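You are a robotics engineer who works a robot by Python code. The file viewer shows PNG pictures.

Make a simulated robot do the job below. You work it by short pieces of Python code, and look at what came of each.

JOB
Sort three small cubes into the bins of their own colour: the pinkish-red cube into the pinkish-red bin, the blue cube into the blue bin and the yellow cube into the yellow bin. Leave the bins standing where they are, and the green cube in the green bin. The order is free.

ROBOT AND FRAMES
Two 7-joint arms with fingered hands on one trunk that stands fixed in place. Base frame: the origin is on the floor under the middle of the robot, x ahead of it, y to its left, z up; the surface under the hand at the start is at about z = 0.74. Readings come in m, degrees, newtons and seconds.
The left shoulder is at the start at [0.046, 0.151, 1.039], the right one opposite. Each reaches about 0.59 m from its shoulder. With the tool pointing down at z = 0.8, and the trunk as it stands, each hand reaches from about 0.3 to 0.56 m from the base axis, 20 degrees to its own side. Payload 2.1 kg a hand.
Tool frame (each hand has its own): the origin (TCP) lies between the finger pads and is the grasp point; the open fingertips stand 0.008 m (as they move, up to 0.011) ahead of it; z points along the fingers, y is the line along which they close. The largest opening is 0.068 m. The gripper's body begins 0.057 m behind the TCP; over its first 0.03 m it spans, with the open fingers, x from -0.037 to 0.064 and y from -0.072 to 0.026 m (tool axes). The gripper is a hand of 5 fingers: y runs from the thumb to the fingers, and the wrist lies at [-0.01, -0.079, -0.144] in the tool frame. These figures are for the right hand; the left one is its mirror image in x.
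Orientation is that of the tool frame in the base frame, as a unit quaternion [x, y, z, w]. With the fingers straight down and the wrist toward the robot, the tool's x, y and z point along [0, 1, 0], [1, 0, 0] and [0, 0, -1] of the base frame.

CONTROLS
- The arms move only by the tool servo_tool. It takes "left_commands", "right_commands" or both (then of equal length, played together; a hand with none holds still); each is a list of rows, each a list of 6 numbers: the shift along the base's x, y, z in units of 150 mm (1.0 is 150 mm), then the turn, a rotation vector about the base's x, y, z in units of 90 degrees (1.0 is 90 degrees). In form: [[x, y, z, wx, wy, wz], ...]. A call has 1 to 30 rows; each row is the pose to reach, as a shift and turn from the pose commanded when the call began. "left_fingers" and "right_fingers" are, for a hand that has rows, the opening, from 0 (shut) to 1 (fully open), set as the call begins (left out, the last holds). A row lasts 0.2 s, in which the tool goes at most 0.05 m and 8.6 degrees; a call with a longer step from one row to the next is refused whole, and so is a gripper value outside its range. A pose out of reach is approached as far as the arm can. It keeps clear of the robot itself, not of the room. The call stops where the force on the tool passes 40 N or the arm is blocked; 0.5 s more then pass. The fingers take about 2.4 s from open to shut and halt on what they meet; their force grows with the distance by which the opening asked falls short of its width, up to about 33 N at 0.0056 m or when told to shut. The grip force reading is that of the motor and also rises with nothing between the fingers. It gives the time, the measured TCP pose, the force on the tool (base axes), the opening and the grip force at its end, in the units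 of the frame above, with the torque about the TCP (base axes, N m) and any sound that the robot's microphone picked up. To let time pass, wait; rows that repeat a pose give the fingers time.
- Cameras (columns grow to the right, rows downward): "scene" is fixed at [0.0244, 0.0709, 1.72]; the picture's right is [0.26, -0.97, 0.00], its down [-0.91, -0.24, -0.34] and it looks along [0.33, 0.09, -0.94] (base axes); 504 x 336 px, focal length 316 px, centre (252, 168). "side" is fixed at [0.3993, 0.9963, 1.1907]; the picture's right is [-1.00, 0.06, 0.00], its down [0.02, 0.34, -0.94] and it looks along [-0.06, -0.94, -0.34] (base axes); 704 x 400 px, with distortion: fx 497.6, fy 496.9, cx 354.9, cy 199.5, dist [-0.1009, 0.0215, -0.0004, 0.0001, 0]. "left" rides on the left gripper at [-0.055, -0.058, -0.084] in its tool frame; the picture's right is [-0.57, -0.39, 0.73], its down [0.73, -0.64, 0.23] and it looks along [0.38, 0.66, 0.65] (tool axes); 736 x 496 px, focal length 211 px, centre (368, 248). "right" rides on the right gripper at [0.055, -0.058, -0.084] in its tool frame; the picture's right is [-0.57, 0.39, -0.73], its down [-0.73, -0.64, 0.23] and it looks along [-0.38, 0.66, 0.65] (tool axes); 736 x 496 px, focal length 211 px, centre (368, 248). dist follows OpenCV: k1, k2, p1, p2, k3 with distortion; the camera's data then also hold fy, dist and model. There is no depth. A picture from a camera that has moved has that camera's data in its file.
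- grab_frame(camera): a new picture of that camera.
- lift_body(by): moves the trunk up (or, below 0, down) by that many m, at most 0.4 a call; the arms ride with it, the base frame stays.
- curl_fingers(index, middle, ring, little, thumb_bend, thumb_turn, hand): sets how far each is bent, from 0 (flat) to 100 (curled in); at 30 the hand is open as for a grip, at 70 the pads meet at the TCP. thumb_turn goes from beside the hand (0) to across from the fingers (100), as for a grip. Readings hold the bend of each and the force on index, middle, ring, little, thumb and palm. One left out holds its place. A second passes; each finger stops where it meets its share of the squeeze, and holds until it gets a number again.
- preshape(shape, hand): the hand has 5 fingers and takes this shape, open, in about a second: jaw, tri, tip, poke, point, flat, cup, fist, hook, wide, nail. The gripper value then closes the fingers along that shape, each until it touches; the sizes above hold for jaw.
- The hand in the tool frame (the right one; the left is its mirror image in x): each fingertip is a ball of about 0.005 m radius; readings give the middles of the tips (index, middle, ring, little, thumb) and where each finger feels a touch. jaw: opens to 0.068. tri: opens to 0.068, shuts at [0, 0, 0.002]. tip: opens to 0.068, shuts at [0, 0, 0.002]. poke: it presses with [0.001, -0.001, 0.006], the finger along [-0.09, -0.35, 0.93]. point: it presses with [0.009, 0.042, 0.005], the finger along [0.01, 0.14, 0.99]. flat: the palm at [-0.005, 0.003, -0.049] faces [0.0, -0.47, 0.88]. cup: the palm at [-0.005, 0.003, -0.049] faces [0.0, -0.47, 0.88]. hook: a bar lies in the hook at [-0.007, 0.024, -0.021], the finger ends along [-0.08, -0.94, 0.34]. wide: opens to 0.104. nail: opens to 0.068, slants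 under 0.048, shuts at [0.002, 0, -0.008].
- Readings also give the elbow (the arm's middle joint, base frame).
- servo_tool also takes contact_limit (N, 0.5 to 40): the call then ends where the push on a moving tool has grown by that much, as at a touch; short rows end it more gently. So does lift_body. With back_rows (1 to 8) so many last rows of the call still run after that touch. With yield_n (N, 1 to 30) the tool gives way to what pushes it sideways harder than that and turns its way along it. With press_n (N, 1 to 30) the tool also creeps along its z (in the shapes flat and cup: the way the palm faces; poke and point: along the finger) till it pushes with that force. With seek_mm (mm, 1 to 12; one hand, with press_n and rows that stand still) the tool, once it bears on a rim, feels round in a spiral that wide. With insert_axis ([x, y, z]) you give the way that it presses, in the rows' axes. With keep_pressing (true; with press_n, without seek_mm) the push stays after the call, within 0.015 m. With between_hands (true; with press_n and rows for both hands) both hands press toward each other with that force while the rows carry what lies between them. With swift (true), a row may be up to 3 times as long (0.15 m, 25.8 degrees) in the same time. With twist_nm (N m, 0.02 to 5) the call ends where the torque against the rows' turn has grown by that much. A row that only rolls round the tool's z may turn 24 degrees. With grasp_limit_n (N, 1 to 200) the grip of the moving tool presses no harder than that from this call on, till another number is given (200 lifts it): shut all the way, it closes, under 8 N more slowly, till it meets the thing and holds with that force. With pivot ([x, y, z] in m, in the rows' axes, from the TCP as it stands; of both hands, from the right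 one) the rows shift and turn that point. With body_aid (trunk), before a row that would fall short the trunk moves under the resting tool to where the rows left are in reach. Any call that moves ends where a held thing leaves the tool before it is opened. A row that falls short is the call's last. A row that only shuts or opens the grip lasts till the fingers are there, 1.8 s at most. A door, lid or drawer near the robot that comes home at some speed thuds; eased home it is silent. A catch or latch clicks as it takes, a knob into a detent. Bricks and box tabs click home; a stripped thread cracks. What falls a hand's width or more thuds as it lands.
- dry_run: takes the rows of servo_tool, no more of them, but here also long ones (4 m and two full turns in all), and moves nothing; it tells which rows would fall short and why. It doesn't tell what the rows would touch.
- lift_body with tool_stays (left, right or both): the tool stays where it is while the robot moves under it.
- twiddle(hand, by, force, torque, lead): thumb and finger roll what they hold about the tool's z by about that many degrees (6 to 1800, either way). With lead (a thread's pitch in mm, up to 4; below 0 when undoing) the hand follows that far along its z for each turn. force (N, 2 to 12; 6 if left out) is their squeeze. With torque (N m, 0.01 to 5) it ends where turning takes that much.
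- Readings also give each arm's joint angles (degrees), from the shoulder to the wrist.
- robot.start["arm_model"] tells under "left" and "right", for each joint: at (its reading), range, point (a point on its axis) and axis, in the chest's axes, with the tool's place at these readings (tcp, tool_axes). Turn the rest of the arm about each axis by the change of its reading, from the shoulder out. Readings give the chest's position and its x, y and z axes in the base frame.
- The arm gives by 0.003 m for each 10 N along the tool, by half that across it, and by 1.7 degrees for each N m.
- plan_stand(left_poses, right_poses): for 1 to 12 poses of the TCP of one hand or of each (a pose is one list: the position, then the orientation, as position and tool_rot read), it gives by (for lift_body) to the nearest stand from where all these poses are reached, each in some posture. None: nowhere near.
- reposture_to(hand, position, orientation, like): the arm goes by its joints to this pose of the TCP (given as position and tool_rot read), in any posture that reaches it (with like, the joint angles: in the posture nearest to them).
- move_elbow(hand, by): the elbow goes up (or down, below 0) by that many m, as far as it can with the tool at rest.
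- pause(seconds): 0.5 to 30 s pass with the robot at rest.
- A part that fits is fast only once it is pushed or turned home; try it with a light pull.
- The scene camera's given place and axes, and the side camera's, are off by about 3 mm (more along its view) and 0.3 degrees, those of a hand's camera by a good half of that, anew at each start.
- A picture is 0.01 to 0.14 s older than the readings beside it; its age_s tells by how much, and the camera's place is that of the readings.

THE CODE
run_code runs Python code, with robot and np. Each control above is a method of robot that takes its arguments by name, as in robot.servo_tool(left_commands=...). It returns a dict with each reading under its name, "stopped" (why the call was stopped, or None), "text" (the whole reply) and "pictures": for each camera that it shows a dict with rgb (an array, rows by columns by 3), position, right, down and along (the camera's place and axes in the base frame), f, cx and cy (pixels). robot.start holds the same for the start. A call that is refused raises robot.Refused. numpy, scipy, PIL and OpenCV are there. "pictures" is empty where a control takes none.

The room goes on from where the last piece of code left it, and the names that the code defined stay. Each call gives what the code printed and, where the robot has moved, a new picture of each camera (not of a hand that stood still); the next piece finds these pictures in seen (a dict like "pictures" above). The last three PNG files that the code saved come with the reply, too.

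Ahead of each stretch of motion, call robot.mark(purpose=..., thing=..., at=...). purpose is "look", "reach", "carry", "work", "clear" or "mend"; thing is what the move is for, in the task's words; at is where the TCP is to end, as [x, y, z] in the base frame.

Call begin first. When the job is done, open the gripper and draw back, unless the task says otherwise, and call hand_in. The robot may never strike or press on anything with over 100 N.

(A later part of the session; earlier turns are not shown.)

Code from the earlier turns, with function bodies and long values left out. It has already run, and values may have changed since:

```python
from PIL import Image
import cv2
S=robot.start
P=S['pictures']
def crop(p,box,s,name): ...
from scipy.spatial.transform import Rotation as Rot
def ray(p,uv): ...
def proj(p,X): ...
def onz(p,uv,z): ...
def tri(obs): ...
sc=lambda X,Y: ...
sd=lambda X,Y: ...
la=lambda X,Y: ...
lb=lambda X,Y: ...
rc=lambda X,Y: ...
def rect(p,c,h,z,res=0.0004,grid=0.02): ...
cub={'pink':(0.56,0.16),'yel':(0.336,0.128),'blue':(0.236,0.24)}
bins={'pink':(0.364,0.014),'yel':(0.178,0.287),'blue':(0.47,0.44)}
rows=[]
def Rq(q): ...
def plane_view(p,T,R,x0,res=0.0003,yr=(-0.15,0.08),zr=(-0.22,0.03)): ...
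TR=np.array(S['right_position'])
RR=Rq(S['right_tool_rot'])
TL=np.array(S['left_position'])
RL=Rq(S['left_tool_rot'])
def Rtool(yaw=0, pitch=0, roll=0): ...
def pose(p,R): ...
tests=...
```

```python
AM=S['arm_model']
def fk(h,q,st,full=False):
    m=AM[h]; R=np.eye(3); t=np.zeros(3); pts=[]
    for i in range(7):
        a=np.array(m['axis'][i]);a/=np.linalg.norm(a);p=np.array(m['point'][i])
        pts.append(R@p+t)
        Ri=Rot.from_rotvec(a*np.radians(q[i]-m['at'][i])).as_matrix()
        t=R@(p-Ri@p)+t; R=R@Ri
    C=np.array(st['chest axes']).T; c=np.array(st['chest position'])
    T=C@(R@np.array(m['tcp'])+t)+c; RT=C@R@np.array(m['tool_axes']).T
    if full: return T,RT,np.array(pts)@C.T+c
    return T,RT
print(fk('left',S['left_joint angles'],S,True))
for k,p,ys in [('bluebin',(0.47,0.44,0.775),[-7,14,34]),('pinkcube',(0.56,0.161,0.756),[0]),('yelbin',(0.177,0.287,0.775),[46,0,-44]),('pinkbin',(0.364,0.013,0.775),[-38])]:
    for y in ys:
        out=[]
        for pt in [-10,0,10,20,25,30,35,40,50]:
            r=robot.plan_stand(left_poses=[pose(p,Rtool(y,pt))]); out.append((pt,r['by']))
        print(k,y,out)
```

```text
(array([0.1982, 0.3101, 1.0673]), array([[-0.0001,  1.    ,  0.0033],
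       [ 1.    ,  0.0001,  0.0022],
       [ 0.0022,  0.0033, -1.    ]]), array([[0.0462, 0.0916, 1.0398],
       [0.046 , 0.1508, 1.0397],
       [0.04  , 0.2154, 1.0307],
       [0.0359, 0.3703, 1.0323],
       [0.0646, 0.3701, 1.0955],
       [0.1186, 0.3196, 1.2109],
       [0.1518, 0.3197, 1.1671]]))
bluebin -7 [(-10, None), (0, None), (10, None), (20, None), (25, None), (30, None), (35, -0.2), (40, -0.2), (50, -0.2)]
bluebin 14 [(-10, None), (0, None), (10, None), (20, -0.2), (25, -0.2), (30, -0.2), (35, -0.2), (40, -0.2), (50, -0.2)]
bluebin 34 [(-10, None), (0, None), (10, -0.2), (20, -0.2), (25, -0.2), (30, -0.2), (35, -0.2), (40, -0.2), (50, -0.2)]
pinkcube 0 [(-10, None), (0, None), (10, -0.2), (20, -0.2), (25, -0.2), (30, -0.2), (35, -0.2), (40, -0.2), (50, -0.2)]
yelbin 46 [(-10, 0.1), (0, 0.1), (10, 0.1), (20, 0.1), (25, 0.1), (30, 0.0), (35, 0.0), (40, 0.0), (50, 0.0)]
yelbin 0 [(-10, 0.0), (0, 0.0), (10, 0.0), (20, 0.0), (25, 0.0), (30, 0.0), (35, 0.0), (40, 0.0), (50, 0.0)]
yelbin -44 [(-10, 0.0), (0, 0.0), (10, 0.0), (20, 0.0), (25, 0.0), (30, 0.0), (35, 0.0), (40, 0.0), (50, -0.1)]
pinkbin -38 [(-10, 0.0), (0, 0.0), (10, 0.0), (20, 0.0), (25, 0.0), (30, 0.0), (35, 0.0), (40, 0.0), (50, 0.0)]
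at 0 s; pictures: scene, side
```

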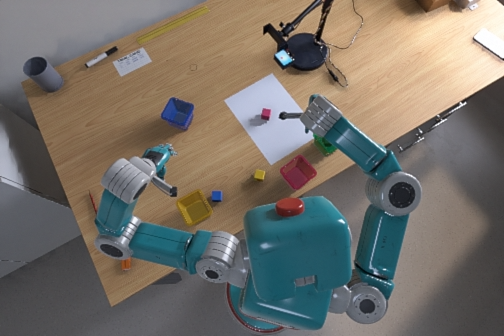

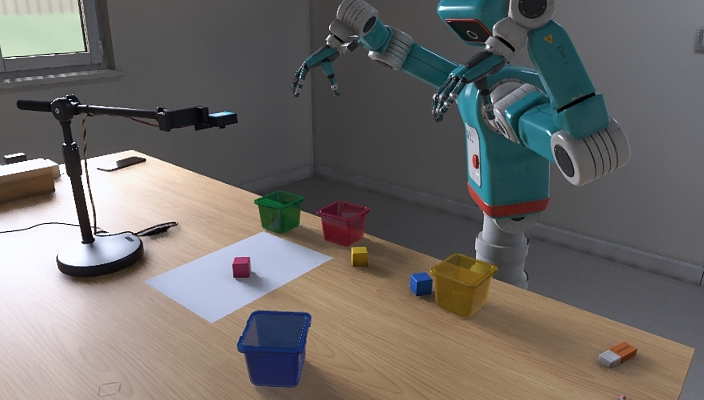

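```python
print('edge',[onz(P['scene'],uv,0.741) for uv in [(110,306),(160,280),(240,232),(330,177),(500,80)]])
def wrist_center(h):
    m=AM[h];A=np.zeros((3,3));b=np.zeros(3)
    for i in (4,5,6):
        d=np.array(m['axis'][i]);d/=np.linalg.norm(d);M=np.eye(3)-np.outer(d,d);A+=M;b+=M@np.array(m['point'][i])
    w=np.linalg.solve(A,b)
    return np.array(m['tool_axes'])@(w-np.array(m['tcp']))
wl=wrist_center('left');print('wrist in tool',wl,wrist_center('right'))
for e in [2,5,10,15,20,30,40,60,90,120,144]:
    q=list(S['left_joint angles']);q[3]=e
    T,R,pts=fk('left',q,S,True); print(e,np.linalg.norm(T+R@wl-pts[1]))
def row(T0,R0,T,R):
    return list(map(float,(np.array(T)-T0)/0.15))+list(map(float,Rot.from_matrix(R@R0.T).as_rotvec()/(np.pi/2)))
for p,y,pt in [((0.47,0.44,0.80),34,20),((0.47,0.44,0.80),34,35),((0.56,0.161,0.756),0,20),((0.56,0.161,0.756),0,35),((0.236,0.24,0.757),14,0)]:
    r=robot.dry_run(left_commands=[row(TL,RL,np.array(p)+[0,0,0.08],Rtool(y,pt)),row(TL,RL,p,Rtool(y,pt))]); print(p,y,pt,r['text'])
print(r.keys())
```

```text
edge [array([-0.144 ,  0.4449,  0.741 ]), array([-0.0419,  0.3316,  0.741 ]), array([0.1517, 0.1426, 0.741 ]), array([ 0.3978, -0.0938,  0.741 ]), array([ 0.9254, -0.6304,  0.741 ])]
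wrist in tool [ 0.0099 -0.0792 -0.1438] [-0.0099 -0.0792 -0.1439]
2 0.4208633587443135
5 0.42185496906882286
10 0.42286595582863024
15 0.4230732875608141
20 0.4224765773370835
30 0.4188771640854426
40 0.41209529342415624
60 0.389215745391528
90 0.33309170136678934
120 0.25436625316147077
144 0.17875758348696644
(0.47, 0.44, 0.8) 34 20 left hand would fall short: row 2 (row 2: joint 1 at its end (1 is at the shoulder); short by 0.045 m and 0.0 degrees; another posture of the arm reaches the last pose; with body_aid the robot looks for a place from which the rows are in reach)
left fingertips at the last pose, as now bent (base frame): [[0.5, 0.456, 0.811], [0.495, 0.465, 0.81], [0.488, 0.474, 0.813], [0.477, 0.479, 0.825], [0.437, 0.418, 0.785]]
(0.47, 0.44, 0.8) 34 35 left hand would fall short: row 2 (row 2: joint 1, 7 at its end (1 is at the shoulder); short by 0.048 m and 0.0 degrees; another posture of the arm reaches the last pose; with body_aid the robot looks for a place from which the rows are in reach)
left fingertips at the last pose, as now bent (base frame): [[0.496, 0.453, 0.82], [0.491, 0.463, 0.82], [0.484, 0.471, 0.822], [0.471, 0.474, 0.832], [0.441, 0.421, 0.776]]
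(0.56, 0.161, 0.756) 0 20 left hand would fall short: row 1, 2 (row 1: joint 1, 2 at its end (1 is at the shoulder); short by 0.053 m and 2.0 degrees; the last pose is in reach with the trunk moved by -0.1 m; with body_aid the robot looks for a place from which the rows are in reach)
left fingertips at the last pose, as now bent (base frame): [[0.594, 0.155, 0.767], [0.595, 0.166, 0.766], [0.594, 0.177, 0.769], [0.588, 0.187, 0.781], [0.521, 0.159, 0.741]]
(0.56, 0.161, 0.756) 0 35 left hand would fall short: row 1, 2 (row 1: joint 1, 2 at its end (1 is at the shoulder); short by 0.053 m and 5.0 degrees; another posture of the arm reaches the last pose; with body_aid the robot looks for a place from which the rows are in reach)
left fingertips at the last pose, as now bent (base frame): [[0.59, 0.155, 0.776], [0.591, 0.166, 0.776], [0.589, 0.177, 0.778], [0.58, 0.187, 0.788], [0.526, 0.159, 0.732]]
(0.236, 0.24, 0.757) 14 0 left hand would fall short: row 1, 2 (row 1: joint 4 at its end (1 is at the shoulder); short by 0.147 m and 9.0 degrees; another posture of the arm reaches the last pose; with body_aid the robot looks for a place from which the rows are in reach)
left fingertips at the last pose, as now bent (base frame): [[0.271, 0.244, 0.755], [0.269, 0.255, 0.754], [0.267, 0.265, 0.757], [0.262, 0.275, 0.77], [0.195, 0.229, 0.756]]
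dict_keys(['stopped', 'text', 'left hand would fall short', 'left fingertips at the last pose, as now bent (base frame)', 'pictures'])
at 0 s; pictures: scene, side
```

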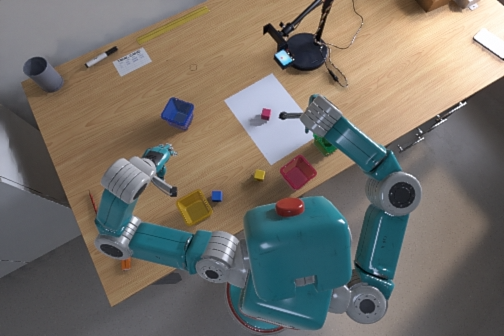

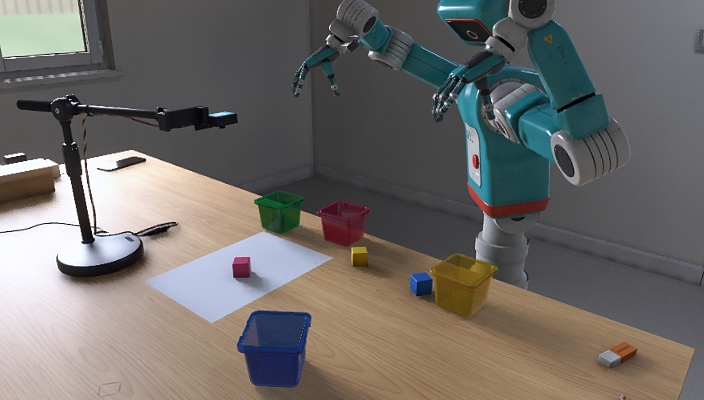

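```python
def rv(a,t):
    K=np.array([[0,-a[2],a[1]],[a[2],0,-a[0]],[-a[1],a[0],0]]);return np.eye(3)+np.sin(t)*K+(1-np.cos(t))*K@K
def sp1(a,p,q):
    p=p-a*(a@p);q=q-a*(a@q);return np.arctan2(a@np.cross(p,q),p@q)
def dec3(A,R):
    a1,a2,a3=A;u=a3;v=R@a3;c=a1@a2
    al=(c*(a2@u)-a1@v)/(c*c-1);be=(c*(a1@v)-a2@u)/(c*c-1);n=np.cross(a1,a2)
    g2=(1-al*al-be*be-2*al*be*c)/(n@n);g=np.sqrt(max(g2,0));out=[]
    for s in (1,-1):
        z=al*a1+be*a2+s*g*n
        t2=sp1(a2,u,z);t1=sp1(a1,z,v)
        R3=rv(a2,-t2)@rv(a1,-t1)@R;t3=sp1(a3,a2,R3@a2);out.append(np.degrees([t1,t2,t3]))
    return out
m=AM['left'];AX=np.array(m['axis']);AX/=np.linalg.norm(AX,axis=1)[:,None];PT=np.array(m['point']);AT=np.array(m['at']);RG=np.array(m['range'])
U_,_,V_=np.linalg.svd(np.array(m['tool_axes']).T);RT0=U_@V_;W0=np.array(m['tcp'])+RT0@wl;SH=PT[1];EL=PT[3]
q4s=np.linspace(14,146,400);d4=np.array([np.linalg.norm(rv(AX[3],np.radians(q-AT[3]))@(W0-EL)+EL-SH) for q in q4s])
C0=np.array(S['chest axes']).T;c0=np.array(S['chest position'])
wrap=lambda x:(x+180)%360-180
def frame(a,b):
    a=a/np.linalg.norm(a);b=b-a*(a@b);b/=np.linalg.norm(b);return np.c_[a,b,np.cross(a,b)]
def ik(T,R,psi,dz=0):
    # psi: 0 elbow down, 90 elbow out to the left, 180 up
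    c=c0+[0,0,dz];W=C0.T@(np.array(T)+R@wl-c);Rc=C0.T@R
    d=np.linalg.norm(W-SH)
    if d>d4[0] or d<d4[-1]: return []
    q4=np.interp(d,d4[::-1],q4s[::-1]);R4=rv(AX[3],np.radians(q4-AT[3]))
    w=R4@(W0-EL)+EL-SH
    F=frame(W-SH,C0.T@np.array([0,0,-1.]));e=rv(F[:,0],np.radians(psi))@F[:,1]
    Rs=frame(W-SH,e)@frame(w,EL-SH).T
    Rw=(Rs@R4).T@Rc@RT0.T
    out=[]
    for a in dec3(AX[:3],Rs):
        for b in dec3(AX[4:],Rw):
            q=wrap(AT+np.r_[a,q4-AT[3],b]);out.append((q,np.min(np.minimum(q-RG[:,0],RG[:,1]-q)),C0@(SH+Rs@(EL-SH))+c))
    return out
def show(name,T,R,dz,psis=(30,60,75,90,105,120,150)):
    print(name,'dz',dz,'d=%.3f'%np.linalg.norm(np.array(T)+R@wl-(C0@SH+c0+[0,0,dz])))
    for psi in psis:
        for q,mg,e in ik(T,R,psi,dz):
            if mg>-3: print('   ',psi,np.round(q).astype(int),'m%.0f'%mg,np.round(e,3))
show('start',*fk('left',AT,S),0,range(0,180,15))
for dz in (0,-0.07):
    show('bluecube',(0.236,0.24,0.757),Rtool(14),dz)
    show('yelcube',(0.336,0.128,0.757),Rtool(0),dz)
    show('yelbin',(0.177,0.287,0.775),Rtool(46),dz)
    show('yelbin-44',(0.177,0.287,0.775),Rtool(-44),dz)
    show('pinkbin',(0.364,0.013,0.775),Rtool(-38),dz)
show('bluebin',(0.47,0.44,0.78),Rtool(34,15),-0.07)
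show('pinkcube',(0.56,0.161,0.756),Rtool(0,17),-0.07)
```

```text
68 -142] m-0 [-0.037  0.291  0.892]
    75 [-34  52   8 139  14 -65  54] m5 [-0.022  0.325  0.923]
    75 [ -34   52    8  139 -166   65 -126] m-2 [-0.022  0.325  0.923]
    90 [-37  65   4 139  11 -62  69] m5 [0.002 0.35  0.957]
    105 [-37  79  -2 139   6 -59  86] m5 [0.034 0.365 0.991]
    120 [-64  93  19 139   2 -58 103] m2 [0.071 0.369 1.023]
    150 [-53 120  -5 139  -7 -60 136] m5 [0.151 0.341 1.071]
yelcube dz 0 d=0.253
    30 [ 12  25 -21 121   8 -82  30] m23 [0.088 0.233 0.84 ]
    60 [ 29  45 -48 121  16 -76  57] m23 [0.126 0.293 0.892]
    60 [  29   45  -48  121 -164   76 -123] m0 [0.126 0.293 0.892]
    75 [ 46  52 -69 121  19 -72  70] m23 [0.149 0.308 0.926]
    75 [  46   52  -69  121 -161   72 -110] m3 [0.149 0.308 0.926]
    90 [ 66  54 -93 121  21 -67  83] m23 [0.173 0.313 0.963]
    90 [  66   54  -93  121 -159   67  -97] m5 [0.173 0.313 0.963]
    105 [  86   51 -117  121   22  -62   97] m23 [0.197 0.305 0.999]
    105 [  86   51 -117  121 -158   62  -83] m6 [0.197 0.305 0.999]
    120 [ 101   43 -136  121   22  -57  112] m11 [0.218 0.287 1.033]
    120 [ 101   43 -136  121 -158   57  -68] m6 [0.218 0.287 1.033]
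yelbin dz 0 d=0.164
yelbin-44 dz 0 d=0.246
    30 [ -15   15   55  123   68 -107  -66] m8 [-0.016  0.226  0.843]
    30 [ -15   15   55  123 -112  107  114] m8 [-0.016  0.226  0.843]
    60 [-36  31  47 123  82 -81 -58] m21 [-0.063  0.279  0.897]
    60 [-36  31  47 123 -98  81 122] m21 [-0.063  0.279  0.897]
    60 [ 144  149 -133  123   82  -81  -58] m-2 [-0.063  0.279  0.897]
    60 [ 144  149 -133  123  -98   81  122] m-2 [-0.063  0.279  0.897]
    75 [-47  40  46 123  88 -67 -57] m19 [-0.071  0.304  0.934]
    75 [-47  40  46 123 -92  67 123] m19 [-0.071  0.304  0.934]
    75 [ 133  140 -134  123   88  -67  -57] m7 [-0.071  0.304  0.934]
    75 [ 133  140 -134  123  -92   67  123] m7 [-0.071  0.304  0.934]
    90 [-60  48  47 123  94 -54 -57] m6 [-0.068  0.326  0.972]
    90 [-60  48  47 123 -86  54 123] m6 [-0.068  0.326  0.972]
    90 [ 120  132 -133  123   94  -54  -57] m14 [-0.068  0.326  0.972]
    90 [ 120  132 -133  123  -86   54  123] m14 [-0.068  0.326  0.972]
    105 [ 104  123 -129  123  102  -40  -60] m18 [-0.054  0.344  1.011]
    105 [ 104  123 -129  123  -78   40  120] m18 [-0.054  0.344  1.011]
    120 [  82  116 -118  123  115  -28  -68] m21 [-0.031  0.357  1.047]
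    120 [  82  116 -118  123  -65   28  112] m21 [-0.031  0.357  1.047]
    150 [  19  113  -75  123 -161  -14 -142] m3 [0.039 0.362 1.102]
    150 [ 19 113 -75 123  19  14  38] m21 [0.039 0.362 1.102]
pinkbin dz 0 d=0.299
    30 [ 33  15 -37 104  27 -77   5] m38 [0.159 0.194 0.856]
    30 [  33   15  -37  104 -153   77 -175] m-3 [0.159 0.194 0.856]
    60 [ 52  30 -65 104  37 -64  27] m40 [0.197 0.239 0.906]
    60 [  52   30  -65  104 -143   64 -153] m19 [0.197 0.239 0.906]
    75 [ 65  33 -81 104  40 -57  38] m40 [0.215 0.249 0.939]
    75 [  65   33  -81  104 -140   57 -142] m24 [0.215 0.249 0.939]
    90 [ 78  33 -98 104  42 -49  50] m40 [0.231 0.249 0.975]
    90 [  78   33  -98  104 -138   49 -130] m26 [0.231 0.249 0.975]
    105 [  91   30 -115  104   42  -40   63] m32 [0.245 0.24  1.01 ]
    105 [  91   30 -115  104 -138   40 -117] m26 [0.245 0.24  1.01 ]
    120 [ 102   24 -129  104   38  -33   78] m18 [0.254 0.221 1.043]
    120 [ 102   24 -129  104 -142   33 -102] m18 [0.254 0.221 1.043]
bluecube dz -0.07 d=0.153
yelcube dz -0.07 d=0.222
    30 [  23   25  -19  131   15 -101   31] m13 [0.124 0.236 0.783]
    30 [  23   25  -19  131 -165  101 -149] m-1 [0.124 0.236 0.783]
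    60 [ 40  48 -44 131  29 -90  57] m13 [0.148 0.3   0.845]
    60 [  40   48  -44  131 -151   90 -123] m13 [0.148 0.3   0.845]
    75 [ 57  55 -65 131  33 -83  69] m13 [0.163 0.317 0.886]
    75 [  57   55  -65  131 -147   83 -111] m13 [0.163 0.317 0.886]
    90 [ 81  58 -92 131  36 -75  81] m13 [0.177 0.323 0.93 ]
    90 [  81   58  -92  131 -144   75  -99] m13 [0.177 0.323 0.93 ]
    105 [ 103   54 -118  131   38  -67   92] m13 [0.191 0.316 0.975]
    105 [ 103   54 -118  131 -142   67  -88] m13 [0.191 0.316 0.975]
    120 [ 120   46 -138  131   37  -58  105] m9 [0.204 0.297 1.016]
    120 [ 120   46 -138  131 -143   58  -75] m9 [0.204 0.297 1.016]
    120 [-60 134  42 131  37 -58 105] m6 [0.204 0.297 1.016]
    120 [ -60  134   42  131 -143   58  -75] m6 [0.204 0.297 1.016]
yelbin dz -0.07 d=0.121
yelbin-44 dz -0.07 d=0.220
    30 [ -13   26   61  131   82 -115  -47] m0 [-0.005  0.265  0.789]
    30 [-13  26  61 131 -98 115 133] m0 [-0.005  0.265  0.789]
    60 [-40  38  61 131  93 -87 -46] m13 [-0.06   0.304  0.853]
    60 [-40  38  61 131 -87  87 134] m13 [-0.06   0.304  0.853]
    60 [ 140  142 -119  131   93  -87  -46] m5 [-0.06   0.304  0.853]
    60 [ 140  142 -119  131  -87   87  134] m5 [-0.06   0.304  0.853]
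    75 [-56  44  65 131  99 -73 -47] m10 [-0.073  0.32   0.895]
    75 [-56  44  65 131 -81  73 133] m10 [-0.073  0.32   0.895]
    75 [ 124  136 -115  131   99  -73  -47] m11 [-0.073  0.32   0.895]
    75 [ 124  136 -115  131  -81   73  133] m11 [-0.073  0.32   0.895]
    90 [ 107  131 -109  131  105  -59  -51] m13 [-0.075  0.332  0.941]
    90 [ 107  131 -109  131  -75   59  129] m13 [-0.075  0.332  0.941]
    105 [  86  127 -100  131  114  -46  -57] m13 [-0.065  0.34   0.986]
    105 [  86  127 -100  131  -66   46  123] m13 [-0.065  0.34   0.986]
    120 [ 64 126 -90 131 128 -34 -68] m13 [-0.044  0.343  1.028]
    120 [ 64 126 -90 131 -52  34 112] m13 [-0.044  0.343  1.028]
    150 [ 22 131 -70 131  10  23  55] m13 [0.023 0.332 1.092]
pinkbin dz -0.07 d=0.279
    30 [ 42  14 -34 112  32 -93  10] m22 [0.188 0.19  0.807]
    30 [  42   14  -34  112 -148   93 -170] m2 [0.188 0.19  0.807]
    60 [ 61  30 -60 112  46 -77  30] m32 [0.216 0.242 0.864]
    60 [  61   30  -60  112 -134   77 -150] m22 [0.216 0.242 0.864]
    75 [ 74  35 -76 112  51 -67  39] m32 [0.227 0.255 0.902]
    75 [  74   35  -76  112 -129   67 -141] m31 [0.227 0.255 0.902]
    90 [ 89  36 -94 112  55 -57  47] m32 [0.236 0.258 0.942]
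    90 [  89   36  -94  112 -125   57 -133] m32 [0.236 0.258 0.942]
    105 [ 103   33 -111  112   57  -46   57] m32 [0.241 0.251 0.982]
    105 [ 103   33 -111  112 -123   46 -123] m32 [0.241 0.251 0.982]
    120 [ 115   27 -126  112   56  -36   67] m21 [0.243 0.234 1.02 ]
    120 [ 115   27 -126  112 -124   36 -113] m21 [0.243 0.234 1.02 ]
bluebin dz -0.07 d=0.406
    30 [ 57  41  -6  47  20 -50  13] m45 [0.19  0.292 0.882]
    30 [  57   41   -6   47 -160   50 -167] m4 [0.19  0.292 0.882]
    60 [ 63  51 -38  47  37 -44  28] m45 [0.181 0.311 0.903]
    60 [  63   51  -38   47 -143   44 -152] m20 [0.181 0.311 0.903]
    75 [ 70  55 -57  47  45 -40  35] m45 [0.179 0.318 0.917]
    75 [  70   55  -57   47 -135   40 -145] m27 [0.179 0.318 0.917]
    90 [ 79  57 -79  47  54 -35  41] m45 [0.18  0.321 0.933]
    90 [  79   57  -79   47 -126   35 -139] m33 [0.18  0.321 0.933]
    105 [  90   57 -102   47   63  -30   47] m45 [0.184 0.321 0.948]
    105 [  90   57 -102   47 -117   30 -133] m39 [0.184 0.321 0.948]
    120 [  99   55 -123   47   72  -24   52] m24 [0.189 0.318 0.962]
    120 [  99   55 -123   47 -108   24 -128] m24 [0.189 0.318 0.962]
pinkcube dz -0.07 d=0.409
    30 [ 64  13 -27  44  19 -42  12] m36 [0.24  0.188 0.872]
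    30 [  64   13  -27   44 -161   42 -168] m3 [0.24  0.188 0.872]
    60 [ 71  21 -57  44  35 -37  28] m42 [0.244 0.208 0.892]
    60 [  71   21  -57   44 -145   37 -152] m19 [0.244 0.208 0.892]
    75 [ 77  23 -73  44  42 -34  36] m42 [0.246 0.213 0.904]
    75 [  77   23  -73   44 -138   34 -144] m26 [0.246 0.213 0.904]
    90 [ 82  24 -89  44  50 -29  44] m42 [0.25  0.215 0.918]
    90 [  82   24  -89   44 -130   29 -136] m34 [0.25  0.215 0.918]
    105 [  88   23 -106   44   57  -25   51] m41 [0.253 0.214 0.932]
    105 [  88   23 -106   44 -123   25 -129] m41 [0.253 0.214 0.932]
    120 [  93   21 -122   44   63  -20   59] m25 [0.257 0.208 0.944]
    120 [  93   21 -122   44 -117   20 -121] m25 [0.257 0.208 0.944]
at 0 s; pictures: none, as the robot has not moved
```

```python
def path_rows(T0,R0,wps,step=0.035,ang=7.0):
    rows=[];Tp,Rp=np.array(T0),R0
    for T,R in wps:
        T=np.array(T);v=Rot.from_matrix(R@Rp.T).as_rotvec()
        n=max(1,int(np.ceil(max(np.linalg.norm(T-Tp)/step,np.degrees(np.linalg.norm(v))/ang))))
        for i in range(1,n+1): rows.append(row(T0,R0,Tp+(T-Tp)*i/n,Rot.from_rotvec(v*i/n).as_matrix()@Rp))
        Tp,Rp=T,R
    return rows
yc=np.array([0.336,0.128,0.759])
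for via in [None,(0.33,0.25,0.98),(0.38,0.25,0.95),(0.33,0.33,0.9)]:
    wps=([(via,Rtool(0))] if via else [])+[(yc+[0,0,0.07],Rtool(1)),(yc,Rtool(1))]
    rows=path_rows(TL,RL,wps)
    print(via,len(rows),robot.dry_run(left_commands=rows)['text'].split('\n')[0])
show('start',*fk('left',AT,S),0,range(0,180,15))
show('pre',yc+[0,0,0.08],Rtool(1),0,(60,75,90))
q1=[q for q,mg,e in ik(yc+[0,0,0.08],Rtool(1),75) if q[1]<90 and q[5]<0][0]
for s in np.linspace(0,1,9):
    T,R,pts=fk('left',AT+(q1-AT)*s,S,True);print(np.round(T,3),np.round(np.degrees(Rot.from_matrix(R@Rtool().T).as_rotvec())),np.round(pts[3],3))
```

```text
None 12 left hand would fall short: row 5, 6, 7, 8, 9, 10, 11 (row 5: joint 4 at its end (1 is at the shoulder); short by 0.033 m and 0.0 degrees; another posture of the arm reaches the last pose; with body_aid the robot looks for a place from which the rows are in reach)
(0.33, 0.25, 0.98) 13 left hand would fall short: row 13 (row 13: joint 1, 2 at its end (1 is at the shoulder); short by 0.011 m and 0.0 degrees; another posture of the arm reaches the last pose; with body_aid the robot looks for a place from which the rows are in reach)
(0.38, 0.25, 0.95) 15 left hand would fall short: row 15 (row 15: joint 1, 2 at its end (1 is at the shoulder); short by 0.011 m and 0.0 degrees; another posture of the arm reaches the last pose; with body_aid the robot looks for a place from which the rows are in reach)
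(0.33, 0.33, 0.9) 15 left hand would fall short: row 15 (row 15: joint 1, 2 at its end (1 is at the shoulder); short by 0.011 m and 0.0 degrees; another posture of the arm reaches the last pose; with body_aid the robot looks for a place from which the rows are in reach)
start dz 0 d=0.251
    45 [ -67   76  133  121  106 -106   21] m-1 [0.008 0.367 1.047]
    45 [ -67   76  133  121  -74  106 -159] m-1 [0.008 0.367 1.047]
    45 [ 113  104  -47  121  106 -106   21] m9 [0.008 0.367 1.047]
    45 [ 113  104  -47  121  -74  106 -159] m9 [0.008 0.367 1.047]
    60 [ 88 114 -31 121 112 -94  17] m21 [-0.026  0.356  1.073]
    60 [  88  114  -31  121  -68   94 -163] m9 [-0.026  0.356  1.073]
    75 [ 75 125 -28 121 119 -82  11] m22 [-0.053  0.337  1.103]
    75 [  75  125  -28  121  -61   82 -169] m3 [-0.053  0.337  1.103]
    90 [ 66 136 -29 121 128 -70   4] m11 [-0.07   0.312  1.135]
    105 [ 58 147 -32 121 138 -60  -7] m0 [-0.076  0.282  1.167]
    105 [ 58 147 -32 121 -42  60 173] m-1 [-0.076  0.282  1.167]
pre dz 0 d=0.219
    60 [ 42  48 -44 132  31 -93  58] m12 [0.154 0.3   0.92 ]
    60 [  42   48  -44  132 -149   93 -122] m12 [0.154 0.3   0.92 ]
    75 [ 60  55 -65 132  36 -86  70] m12 [0.167 0.317 0.962]
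    75 [  60   55  -65  132 -144   86 -110] m12 [0.167 0.317 0.962]
    90 [ 83  58 -92 132  39 -77  81] m12 [0.179 0.323 1.007]
    90 [  83   58  -92  132 -141   77  -99] m12 [0.179 0.323 1.007]
[0.198 0.31  1.067] [ 0. -0.  0.] [0.036 0.37  1.032]
[0.223 0.315 1.035] [-4.  3.  8.] [0.041 0.369 1.016]
[0.249 0.312 0.999] [-7.  5. 14.] [0.051 0.367 0.999]
[0.274 0.298 0.964] [-9.  7. 17.] [0.065 0.362 0.983]
[0.297 0.273 0.931] [-9.  8. 18.] [0.082 0.356 0.969]
[0.317 0.24  0.902] [-8.  7. 16.] [0.103 0.348 0.96 ]
[0.331 0.202 0.878] [-6.  6. 13.] [0.124 0.338 0.955]
[0.337 0.163 0.858] [-3.  3.  8.] [0.146 0.328 0.956]
[0.336 0.128 0.839] [-0.  0.  1.] [0.167 0.318 0.962]
at 0 s; pictures: scene, side
```

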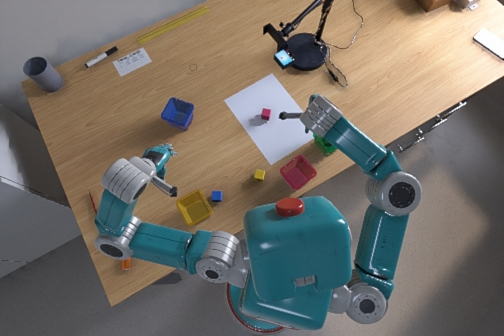

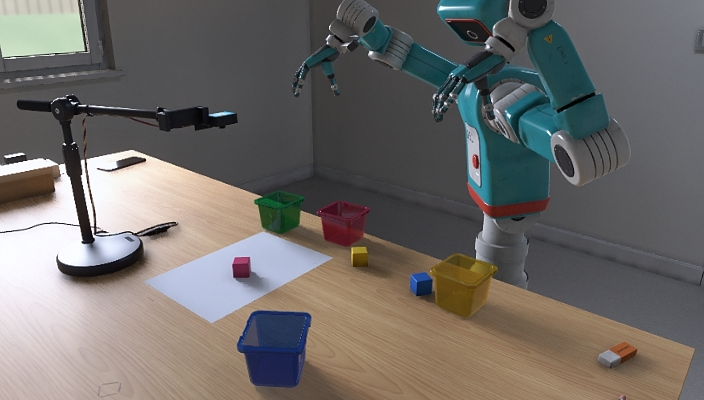

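```python
def quat(R): return list(map(float,Rot.from_matrix(R).as_quat()))
def rep(r,h='left'):
    global st
    st=r
    print('stopped:',r['stopped'])
    for k in r:
        if k.startswith(h+'_') or k in('clock','chest position','right_position') or 'sound' in k: print(' ',k,r[k])
robot.mark(purpose='reach',thing='yellow cube',at=[0.336,0.127,0.759])
pre=[0.336,0.127,0.825]
q1=[q for q,mg,e in ik(pre,Rtool(1),75) if q[1]<90 and q[5]<0][0]
r=robot.reposture_to(hand='left',position=pre,orientation=quat(Rtool(1)),like=list(map(float,q1)))
print(r['text']);st=r
Tc,Rc=np.array(pre),Rtool(1)
```

```text
clock: 4.5
left_position: [0.3358, 0.1268, 0.8259]
left_tool_rot: [0.7, 0.714, -0.002, 0.0]
left_wrist_force: [-0.1, -0.4, -0.7]
left_moment: [0.02, 0.04, 0.05]
left_gripper_width: 0.0677
left_gripper_force: 0.1
left_shape: jaw
left_bend: [30.0, 30.0, 30.0, 30.0, 30.0, 97.0]
left_finger forces: [0.1, 0.0, 0.1, 0.0, 0.0, 0.0]
left_fingertips: [[-0.0036, 0.0375, 0.0014], [0.0068, 0.0383, 0.0027], [0.0174, 0.0389, -0.001], [0.0282, 0.0365, -0.0126], [0.0, -0.0393, 0.0007]]
left_joint angles: [58.3, 55.4, -67.3, 132.1, 32.4, -84.6, 72.2]
left_elbow: [0.1666, 0.3184, 0.9554]
right_position: [0.4142, 0.0315, 1.0591]
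right_tool_rot: [0.707, 0.707, -0.001, -0.001]
right_wrist_force: [-0.8, 0.0, 0.1]
right_moment: [0.01, -0.01, 0.0]
right_gripper_width: 0.0679
right_gripper_force: 0.2
right_shape: jaw
right_bend: [30.0, 30.0, 30.0, 30.0, 30.0, 97.0]
right_finger forces: [0.1, 0.0, 0.1, 0.0, 0.0, 0.1]
right_fingertips: [[0.004, 0.0383, 0.0022], [-0.0064, 0.0393, 0.0026], [-0.0179, 0.0389, 0.0004], [-0.0284, 0.0368, -0.0112], [-0.0002, -0.0393, 0.0009]]
right_joint angles: [121.6, 6.7, -81.5, 72.3, -103.8, 92.8, -115.8]
right_elbow: [0.2438, -0.1503, 1.135]
trunk travel left (down, up): [-0.28, 0.623]
chest position: [0.0309, 0.0015, 1.0419]
chest axes: [[0.9924, -0.0002, -0.1228], [0.0, 1.0, -0.0013], [0.1228, 0.0012, 0.9924]]
at 4 s; pictures: scene, left, side
```

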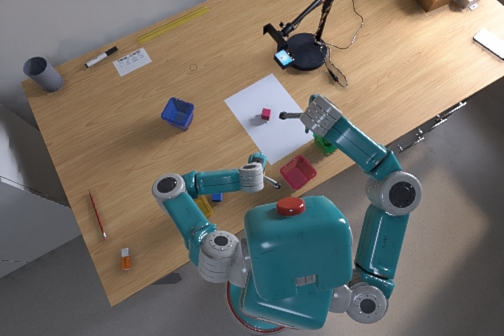

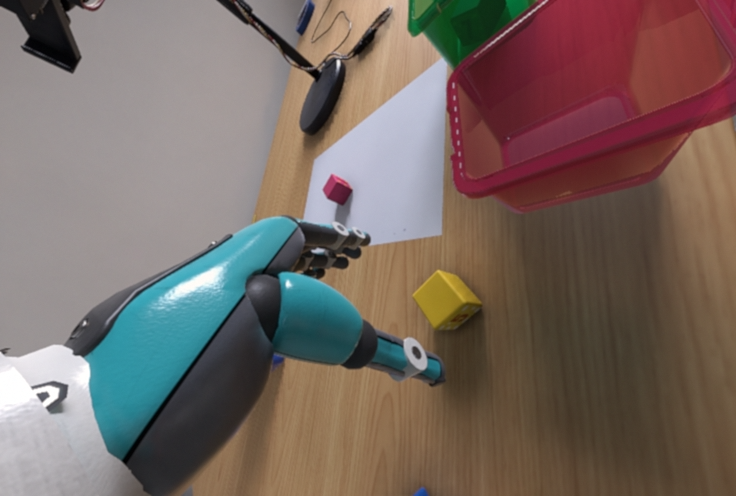

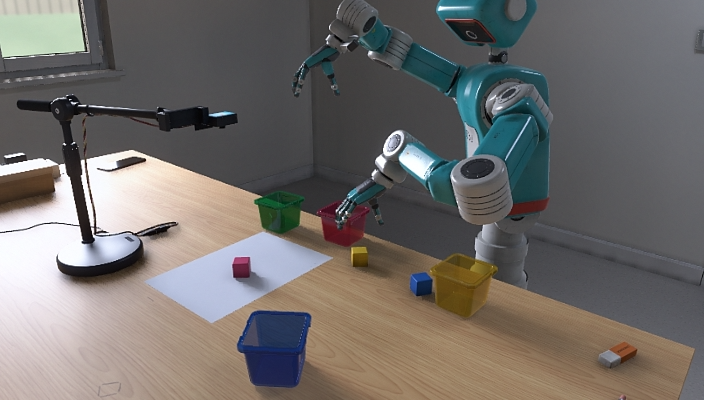

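```python
P1=seen
def tips(st,h='left'): return np.array(st[h+'_fingertips'])@Rq(st[h+'_tool_rot']).T+np.array(st[h+'_position'])
def overlay(p,box,s,name,pts=None,lines=None):
    im=np.array(Image.fromarray(p['rgb']).crop(box).resize(((box[2]-box[0])*s,(box[3]-box[1])*s),Image.BICUBIC))
    f=lambda X:((proj(p,X)-box[:2])*s).round().astype(int)
    if pts is not None:
        for u in f(pts): cv2.drawMarker(im,tuple(map(int,u)),(0,255,0),cv2.MARKER_CROSS,12,1)
    for L in lines or []:
        cv2.polylines(im,[f(np.array(L)).astype('i4')],False,(255,255,255),1)
    if name: Image.fromarray(im).save(name)
    return im
def square(c,yaw,h,z):
    R=rv([0,0,1],np.radians(yaw));return [np.array([c[0],c[1],z])+R@np.array([a*h,b*h,0]) for a,b in [(1,1),(1,-1),(-1,-1),(-1,1),(1,1)]]
def cube_lines(c,yaw,s,z0=0.74):
    a=square(c,yaw,s/2,z0);b=square(c,yaw,s/2,z0+s);return [a,b]+[[a[i],b[i]] for i in range(4)]
overlay(P1['left'],(300,160,520,400),5,'a.png',tips(st),cube_lines((0.336,0.128),1,0.029)+cube_lines((0.56,0.161),1,0.028))
rows=path_rows(Tc,Rc,[((0.336,0.127,0.759),Rtool(1)),((0.336,0.127,0.80),Rtool(1)),((0.30,0.18,0.845),Rtool(-5)),((0.177,0.283,0.845),Rtool(-20)),((0.177,0.283,0.78),Rtool(-20))])
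print(len(rows),robot.dry_run(left_commands=rows)['text'])
for y in (-44,-20,0,14):
    show('yelbin%d'%y,(0.177,0.283,0.84),Rtool(y),0,(45,60,75,90))
show('bluecube',(0.236,0.24,0.757),Rtool(14),0,(60,75,90))
show('bluecube hi',(0.236,0.24,0.83),Rtool(14),0,(60,75,90))
```

```text
14 left hand would fall short: row 8, 9, 10, 11, 12, 13 (row 8: joint 4 at its end (1 is at the shoulder); short by 0.011 m and 1.0 degrees; another posture of the arm reaches the last pose; with body_aid the robot looks for a place from which the rows are in reach)
left fingertips at the last pose, as now bent (base frame): [[0.211, 0.266, 0.778], [0.216, 0.276, 0.777], [0.22, 0.287, 0.78], [0.221, 0.297, 0.793], [0.14, 0.296, 0.779]]
yelbin-44 dz 0 d=0.218
    45 [ -26   31   59  132   87 -100  -46] m12 [-0.038  0.281  0.884]
    45 [-26  31  59 132 -93 100 134] m12 [-0.038  0.281  0.884]
    45 [ 154  149 -121  132   87 -100  -46] m-2 [-0.038  0.281  0.884]
    45 [ 154  149 -121  132  -93  100  134] m-2 [-0.038  0.281  0.884]
    60 [-40  37  60 132  92 -86 -46] m12 [-0.061  0.301  0.92 ]
    60 [-40  37  60 132 -88  86 134] m12 [-0.061  0.301  0.92 ]
    60 [ 140  143 -120  132   92  -86  -46] m4 [-0.061  0.301  0.92 ]
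    60 [ 140  143 -120  132  -88   86  134] m4 [-0.061  0.301  0.92 ]
    75 [-55  44  63 132  97 -72 -47] m11 [-0.073  0.318  0.962]
    75 [-55  44  63 132 -83  72 133] m11 [-0.073  0.318  0.962]
    75 [ 125  136 -117  132   97  -72  -47] m11 [-0.073  0.318  0.962]
    75 [ 125  136 -117  132  -83   72  133] m11 [-0.073  0.318  0.962]
    90 [ 107  131 -111  132  103  -58  -50] m12 [-0.075  0.332  1.008]
    90 [ 107  131 -111  132  -77   58  130] m12 [-0.075  0.332  1.008]
yelbin-20 dz 0 d=0.187
    45 [-30  24  62 141  75 -93 -27] m3 [-0.057  0.259  0.879]
    45 [ -30   24   62  141 -105   93  153] m3 [-0.057  0.259  0.879]
    60 [-43  30  62 141  79 -79 -23] m3 [-0.082  0.28   0.916]
    60 [ -43   30   62  141 -101   79  157] m3 [-0.082  0.28   0.916]
    60 [ 137  150 -118  141   79  -79  -23] m-3 [-0.082  0.28   0.916]
    60 [ 137  150 -118  141 -101   79  157] m-3 [-0.082  0.28   0.916]
    75 [-58  37  63 141  82 -65 -21] m3 [-0.095  0.299  0.96 ]
    75 [-58  37  63 141 -98  65 159] m3 [-0.095  0.299  0.96 ]
    75 [ 122  143 -117  141   82  -65  -21] m3 [-0.095  0.299  0.96 ]
    75 [ 122  143 -117  141  -98   65  159] m3 [-0.095  0.299  0.96 ]
    90 [ 106  138 -112  141   84  -50  -19] m3 [-0.096  0.315  1.006]
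    90 [ 106  138 -112  141  -96   50  161] m3 [-0.096  0.315  1.006]
yelbin0 dz 0 d=0.161
yelbin14 dz 0 d=0.144
bluecube dz 0 d=0.195
    60 [-31  38  12 139  16 -68  38] m5 [-0.037  0.291  0.892]
    60 [ -31   38   12  139 -164   68 -142] m-0 [-0.037  0.291  0.892]
    75 [-34  52   8 139  14 -65  54] m5 [-0.022  0.325  0.923]
    75 [ -34   52    8  139 -166   65 -126] m-2 [-0.022  0.325  0.923]
    90 [-37  65   4 139  11 -62  69] m5 [0.002 0.35  0.957]
bluecube hi dz 0 d=0.151
at 4 s; pictures: scene, side, a.png
```

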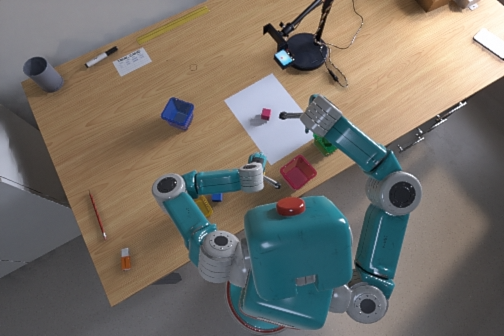

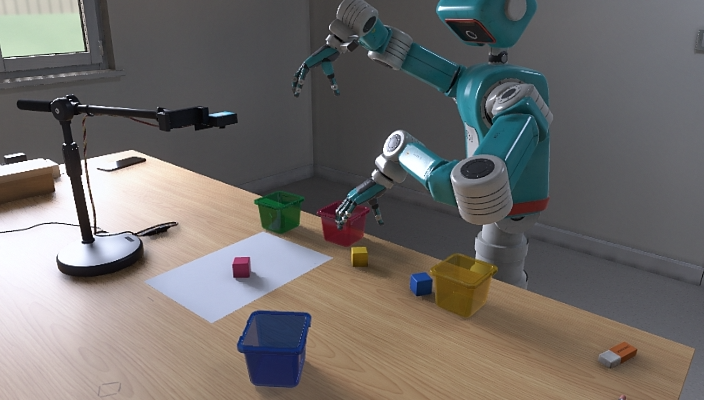

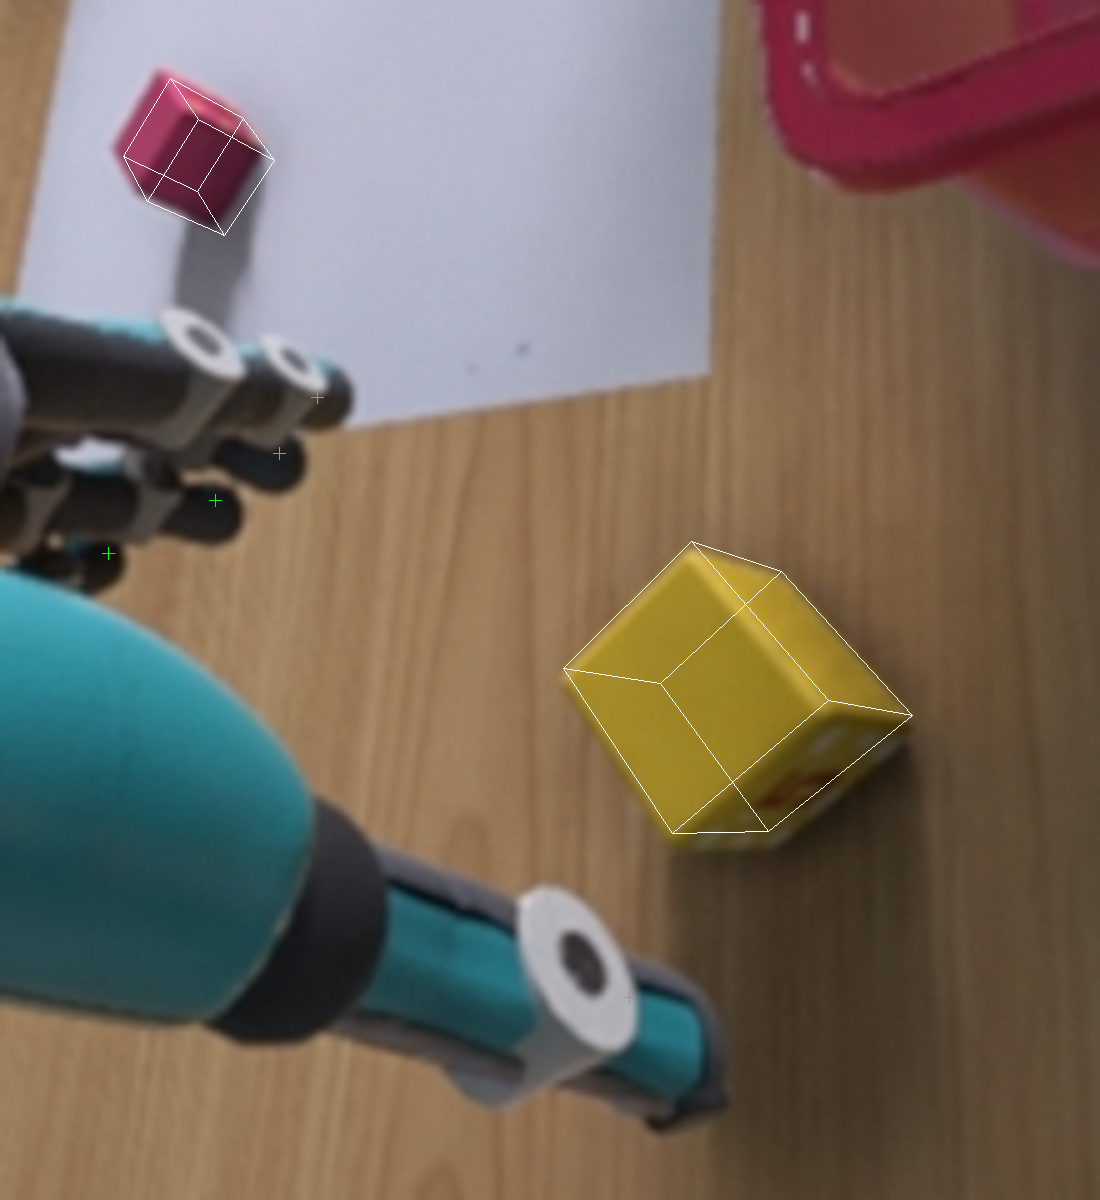

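```python
def brief(r):
    print('stopped:',r['stopped'])
    for l in r['text'].split('\n'):
        if not l.startswith(('right_','chest axes','left_shape','left_moment')) or l.startswith('right_position'): print('  ',l)
def go(wps,step=0.035,ang=7.0,quiet=False,**kw):
    global Tc,Rc,st
    rows=path_rows(Tc,Rc,wps,step,ang)
    r=robot.servo_tool(left_commands=rows,**kw);st=r
    if r['stopped'] is None: Tc,Rc=np.array(wps[-1][0],float),wps[-1][1]
    else: Tc,Rc=np.array(r['left_position']),Rq(r['left_tool_rot'])
    if not quiet or r['stopped']: brief(r)
    return r
g=np.array([0.3353,0.1265,0.760])
r=go([(g+[0,0,0.04],Rtool(1)),(g+[0,0,0.02],Rtool(1)),(g+[0,0,0.007],Rtool(1)),(g,Rtool(1))],left_fingers=0.75)
if r['stopped'] is None and np.linalg.norm(np.array(r['left_position'])-g)<0.003 and max(r['left_finger forces'])<1:
    r=go([(g,Rtool(1))],left_fingers=0.0,grasp_limit_n=10)
```

```text
stopped: stopped in row 4 (left hand): the force on the tool passed its limit at 43 N (the readings are from after the stop); the commanded pose is now the measured one
   clock: 6.2
   left_position: [0.3373, 0.1262, 0.7768]
   left_tool_rot: [0.7, 0.715, -0.011, -0.004]
   left_wrist_force: [0.3, 0.0, 3.7]
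   left_gripper_width: 0.0496
   left_gripper_force: 0.0
   left_bend: [40.0, 40.0, 40.0, 42.0, 42.0, 99.0]
   left_finger forces: [0.0, 0.1, 0.0, 0.0, 3.8, 0.0]
   left_fingertips: [[-0.0035, 0.0302, 0.003], [0.0068, 0.0299, 0.0034], [0.0176, 0.0296, -0.0005], [0.0279, 0.0307, -0.0098], [0.0, -0.0296, 0.0016]]
   left_touch: [-, -, -, -, [-0.0018, -0.0342, 0.0073]]
   left_joint angles: [51.2, 52.9, -70.3, 124.2, 24.3, -76.5, 72.3]
   left_elbow: [0.1604, 0.3105, 0.9396]
   right_position: [0.414, 0.0315, 1.0593]
   left joints allow a turn about the tool's z of: [220.0, -110.0]
   trunk travel left (down, up): [-0.281, 0.623]
   chest position: [0.0307, 0.0007, 1.0414]
   stops so far: 1, the hardest at 43 N
   stopped in row 4 (left hand): the force on the tool passed its limit at 43 N (the readings are from after the stop); the commanded pose is now the measured one
at 6 s; hardest force stop 43 N; pictures: scene, left, side
```

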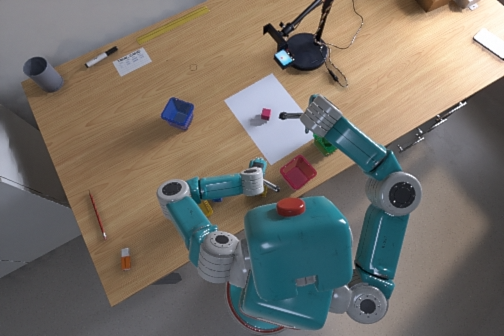

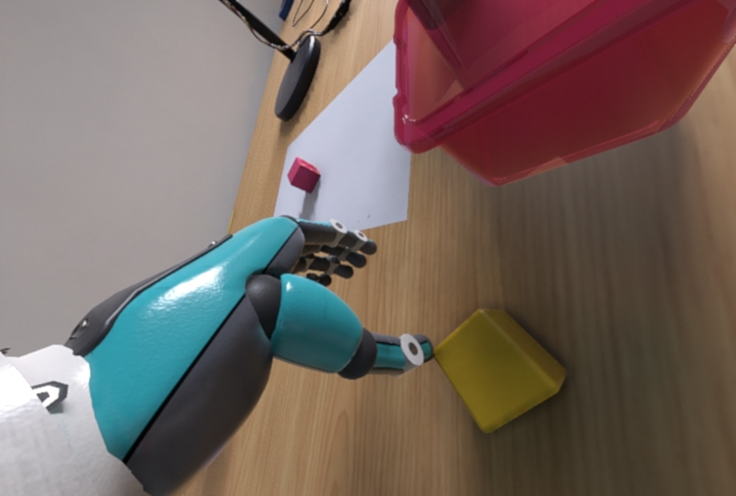

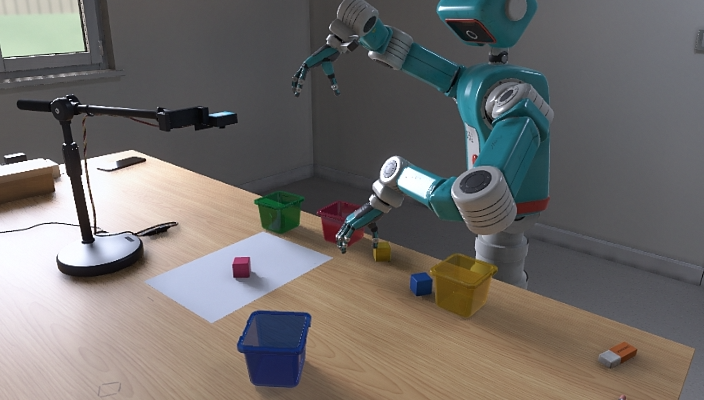

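```python
P2=seen
ims=[]
for cam in ['scene','side','left']:
    im=rect(P2[cam],(0.29,0.11),0.04,0.770,0.0002); cv2.drawMarker(im,(200,200),(255,255,255),cv2.MARKER_CROSS,14,1); ims.append(im)
Image.fromarray(np.hstack(ims)).save('a.png')
crop(P2['left'],(380,280,600,450),6,'b.png')
Image.fromarray(np.vstack([np.array(crop(pp['side'],(220,180,510,330),4,'c.png')) for pp in (P1,P2)])).save('c.png')
```

```text
at 6 s; pictures: a.png, b.png, c.png
```

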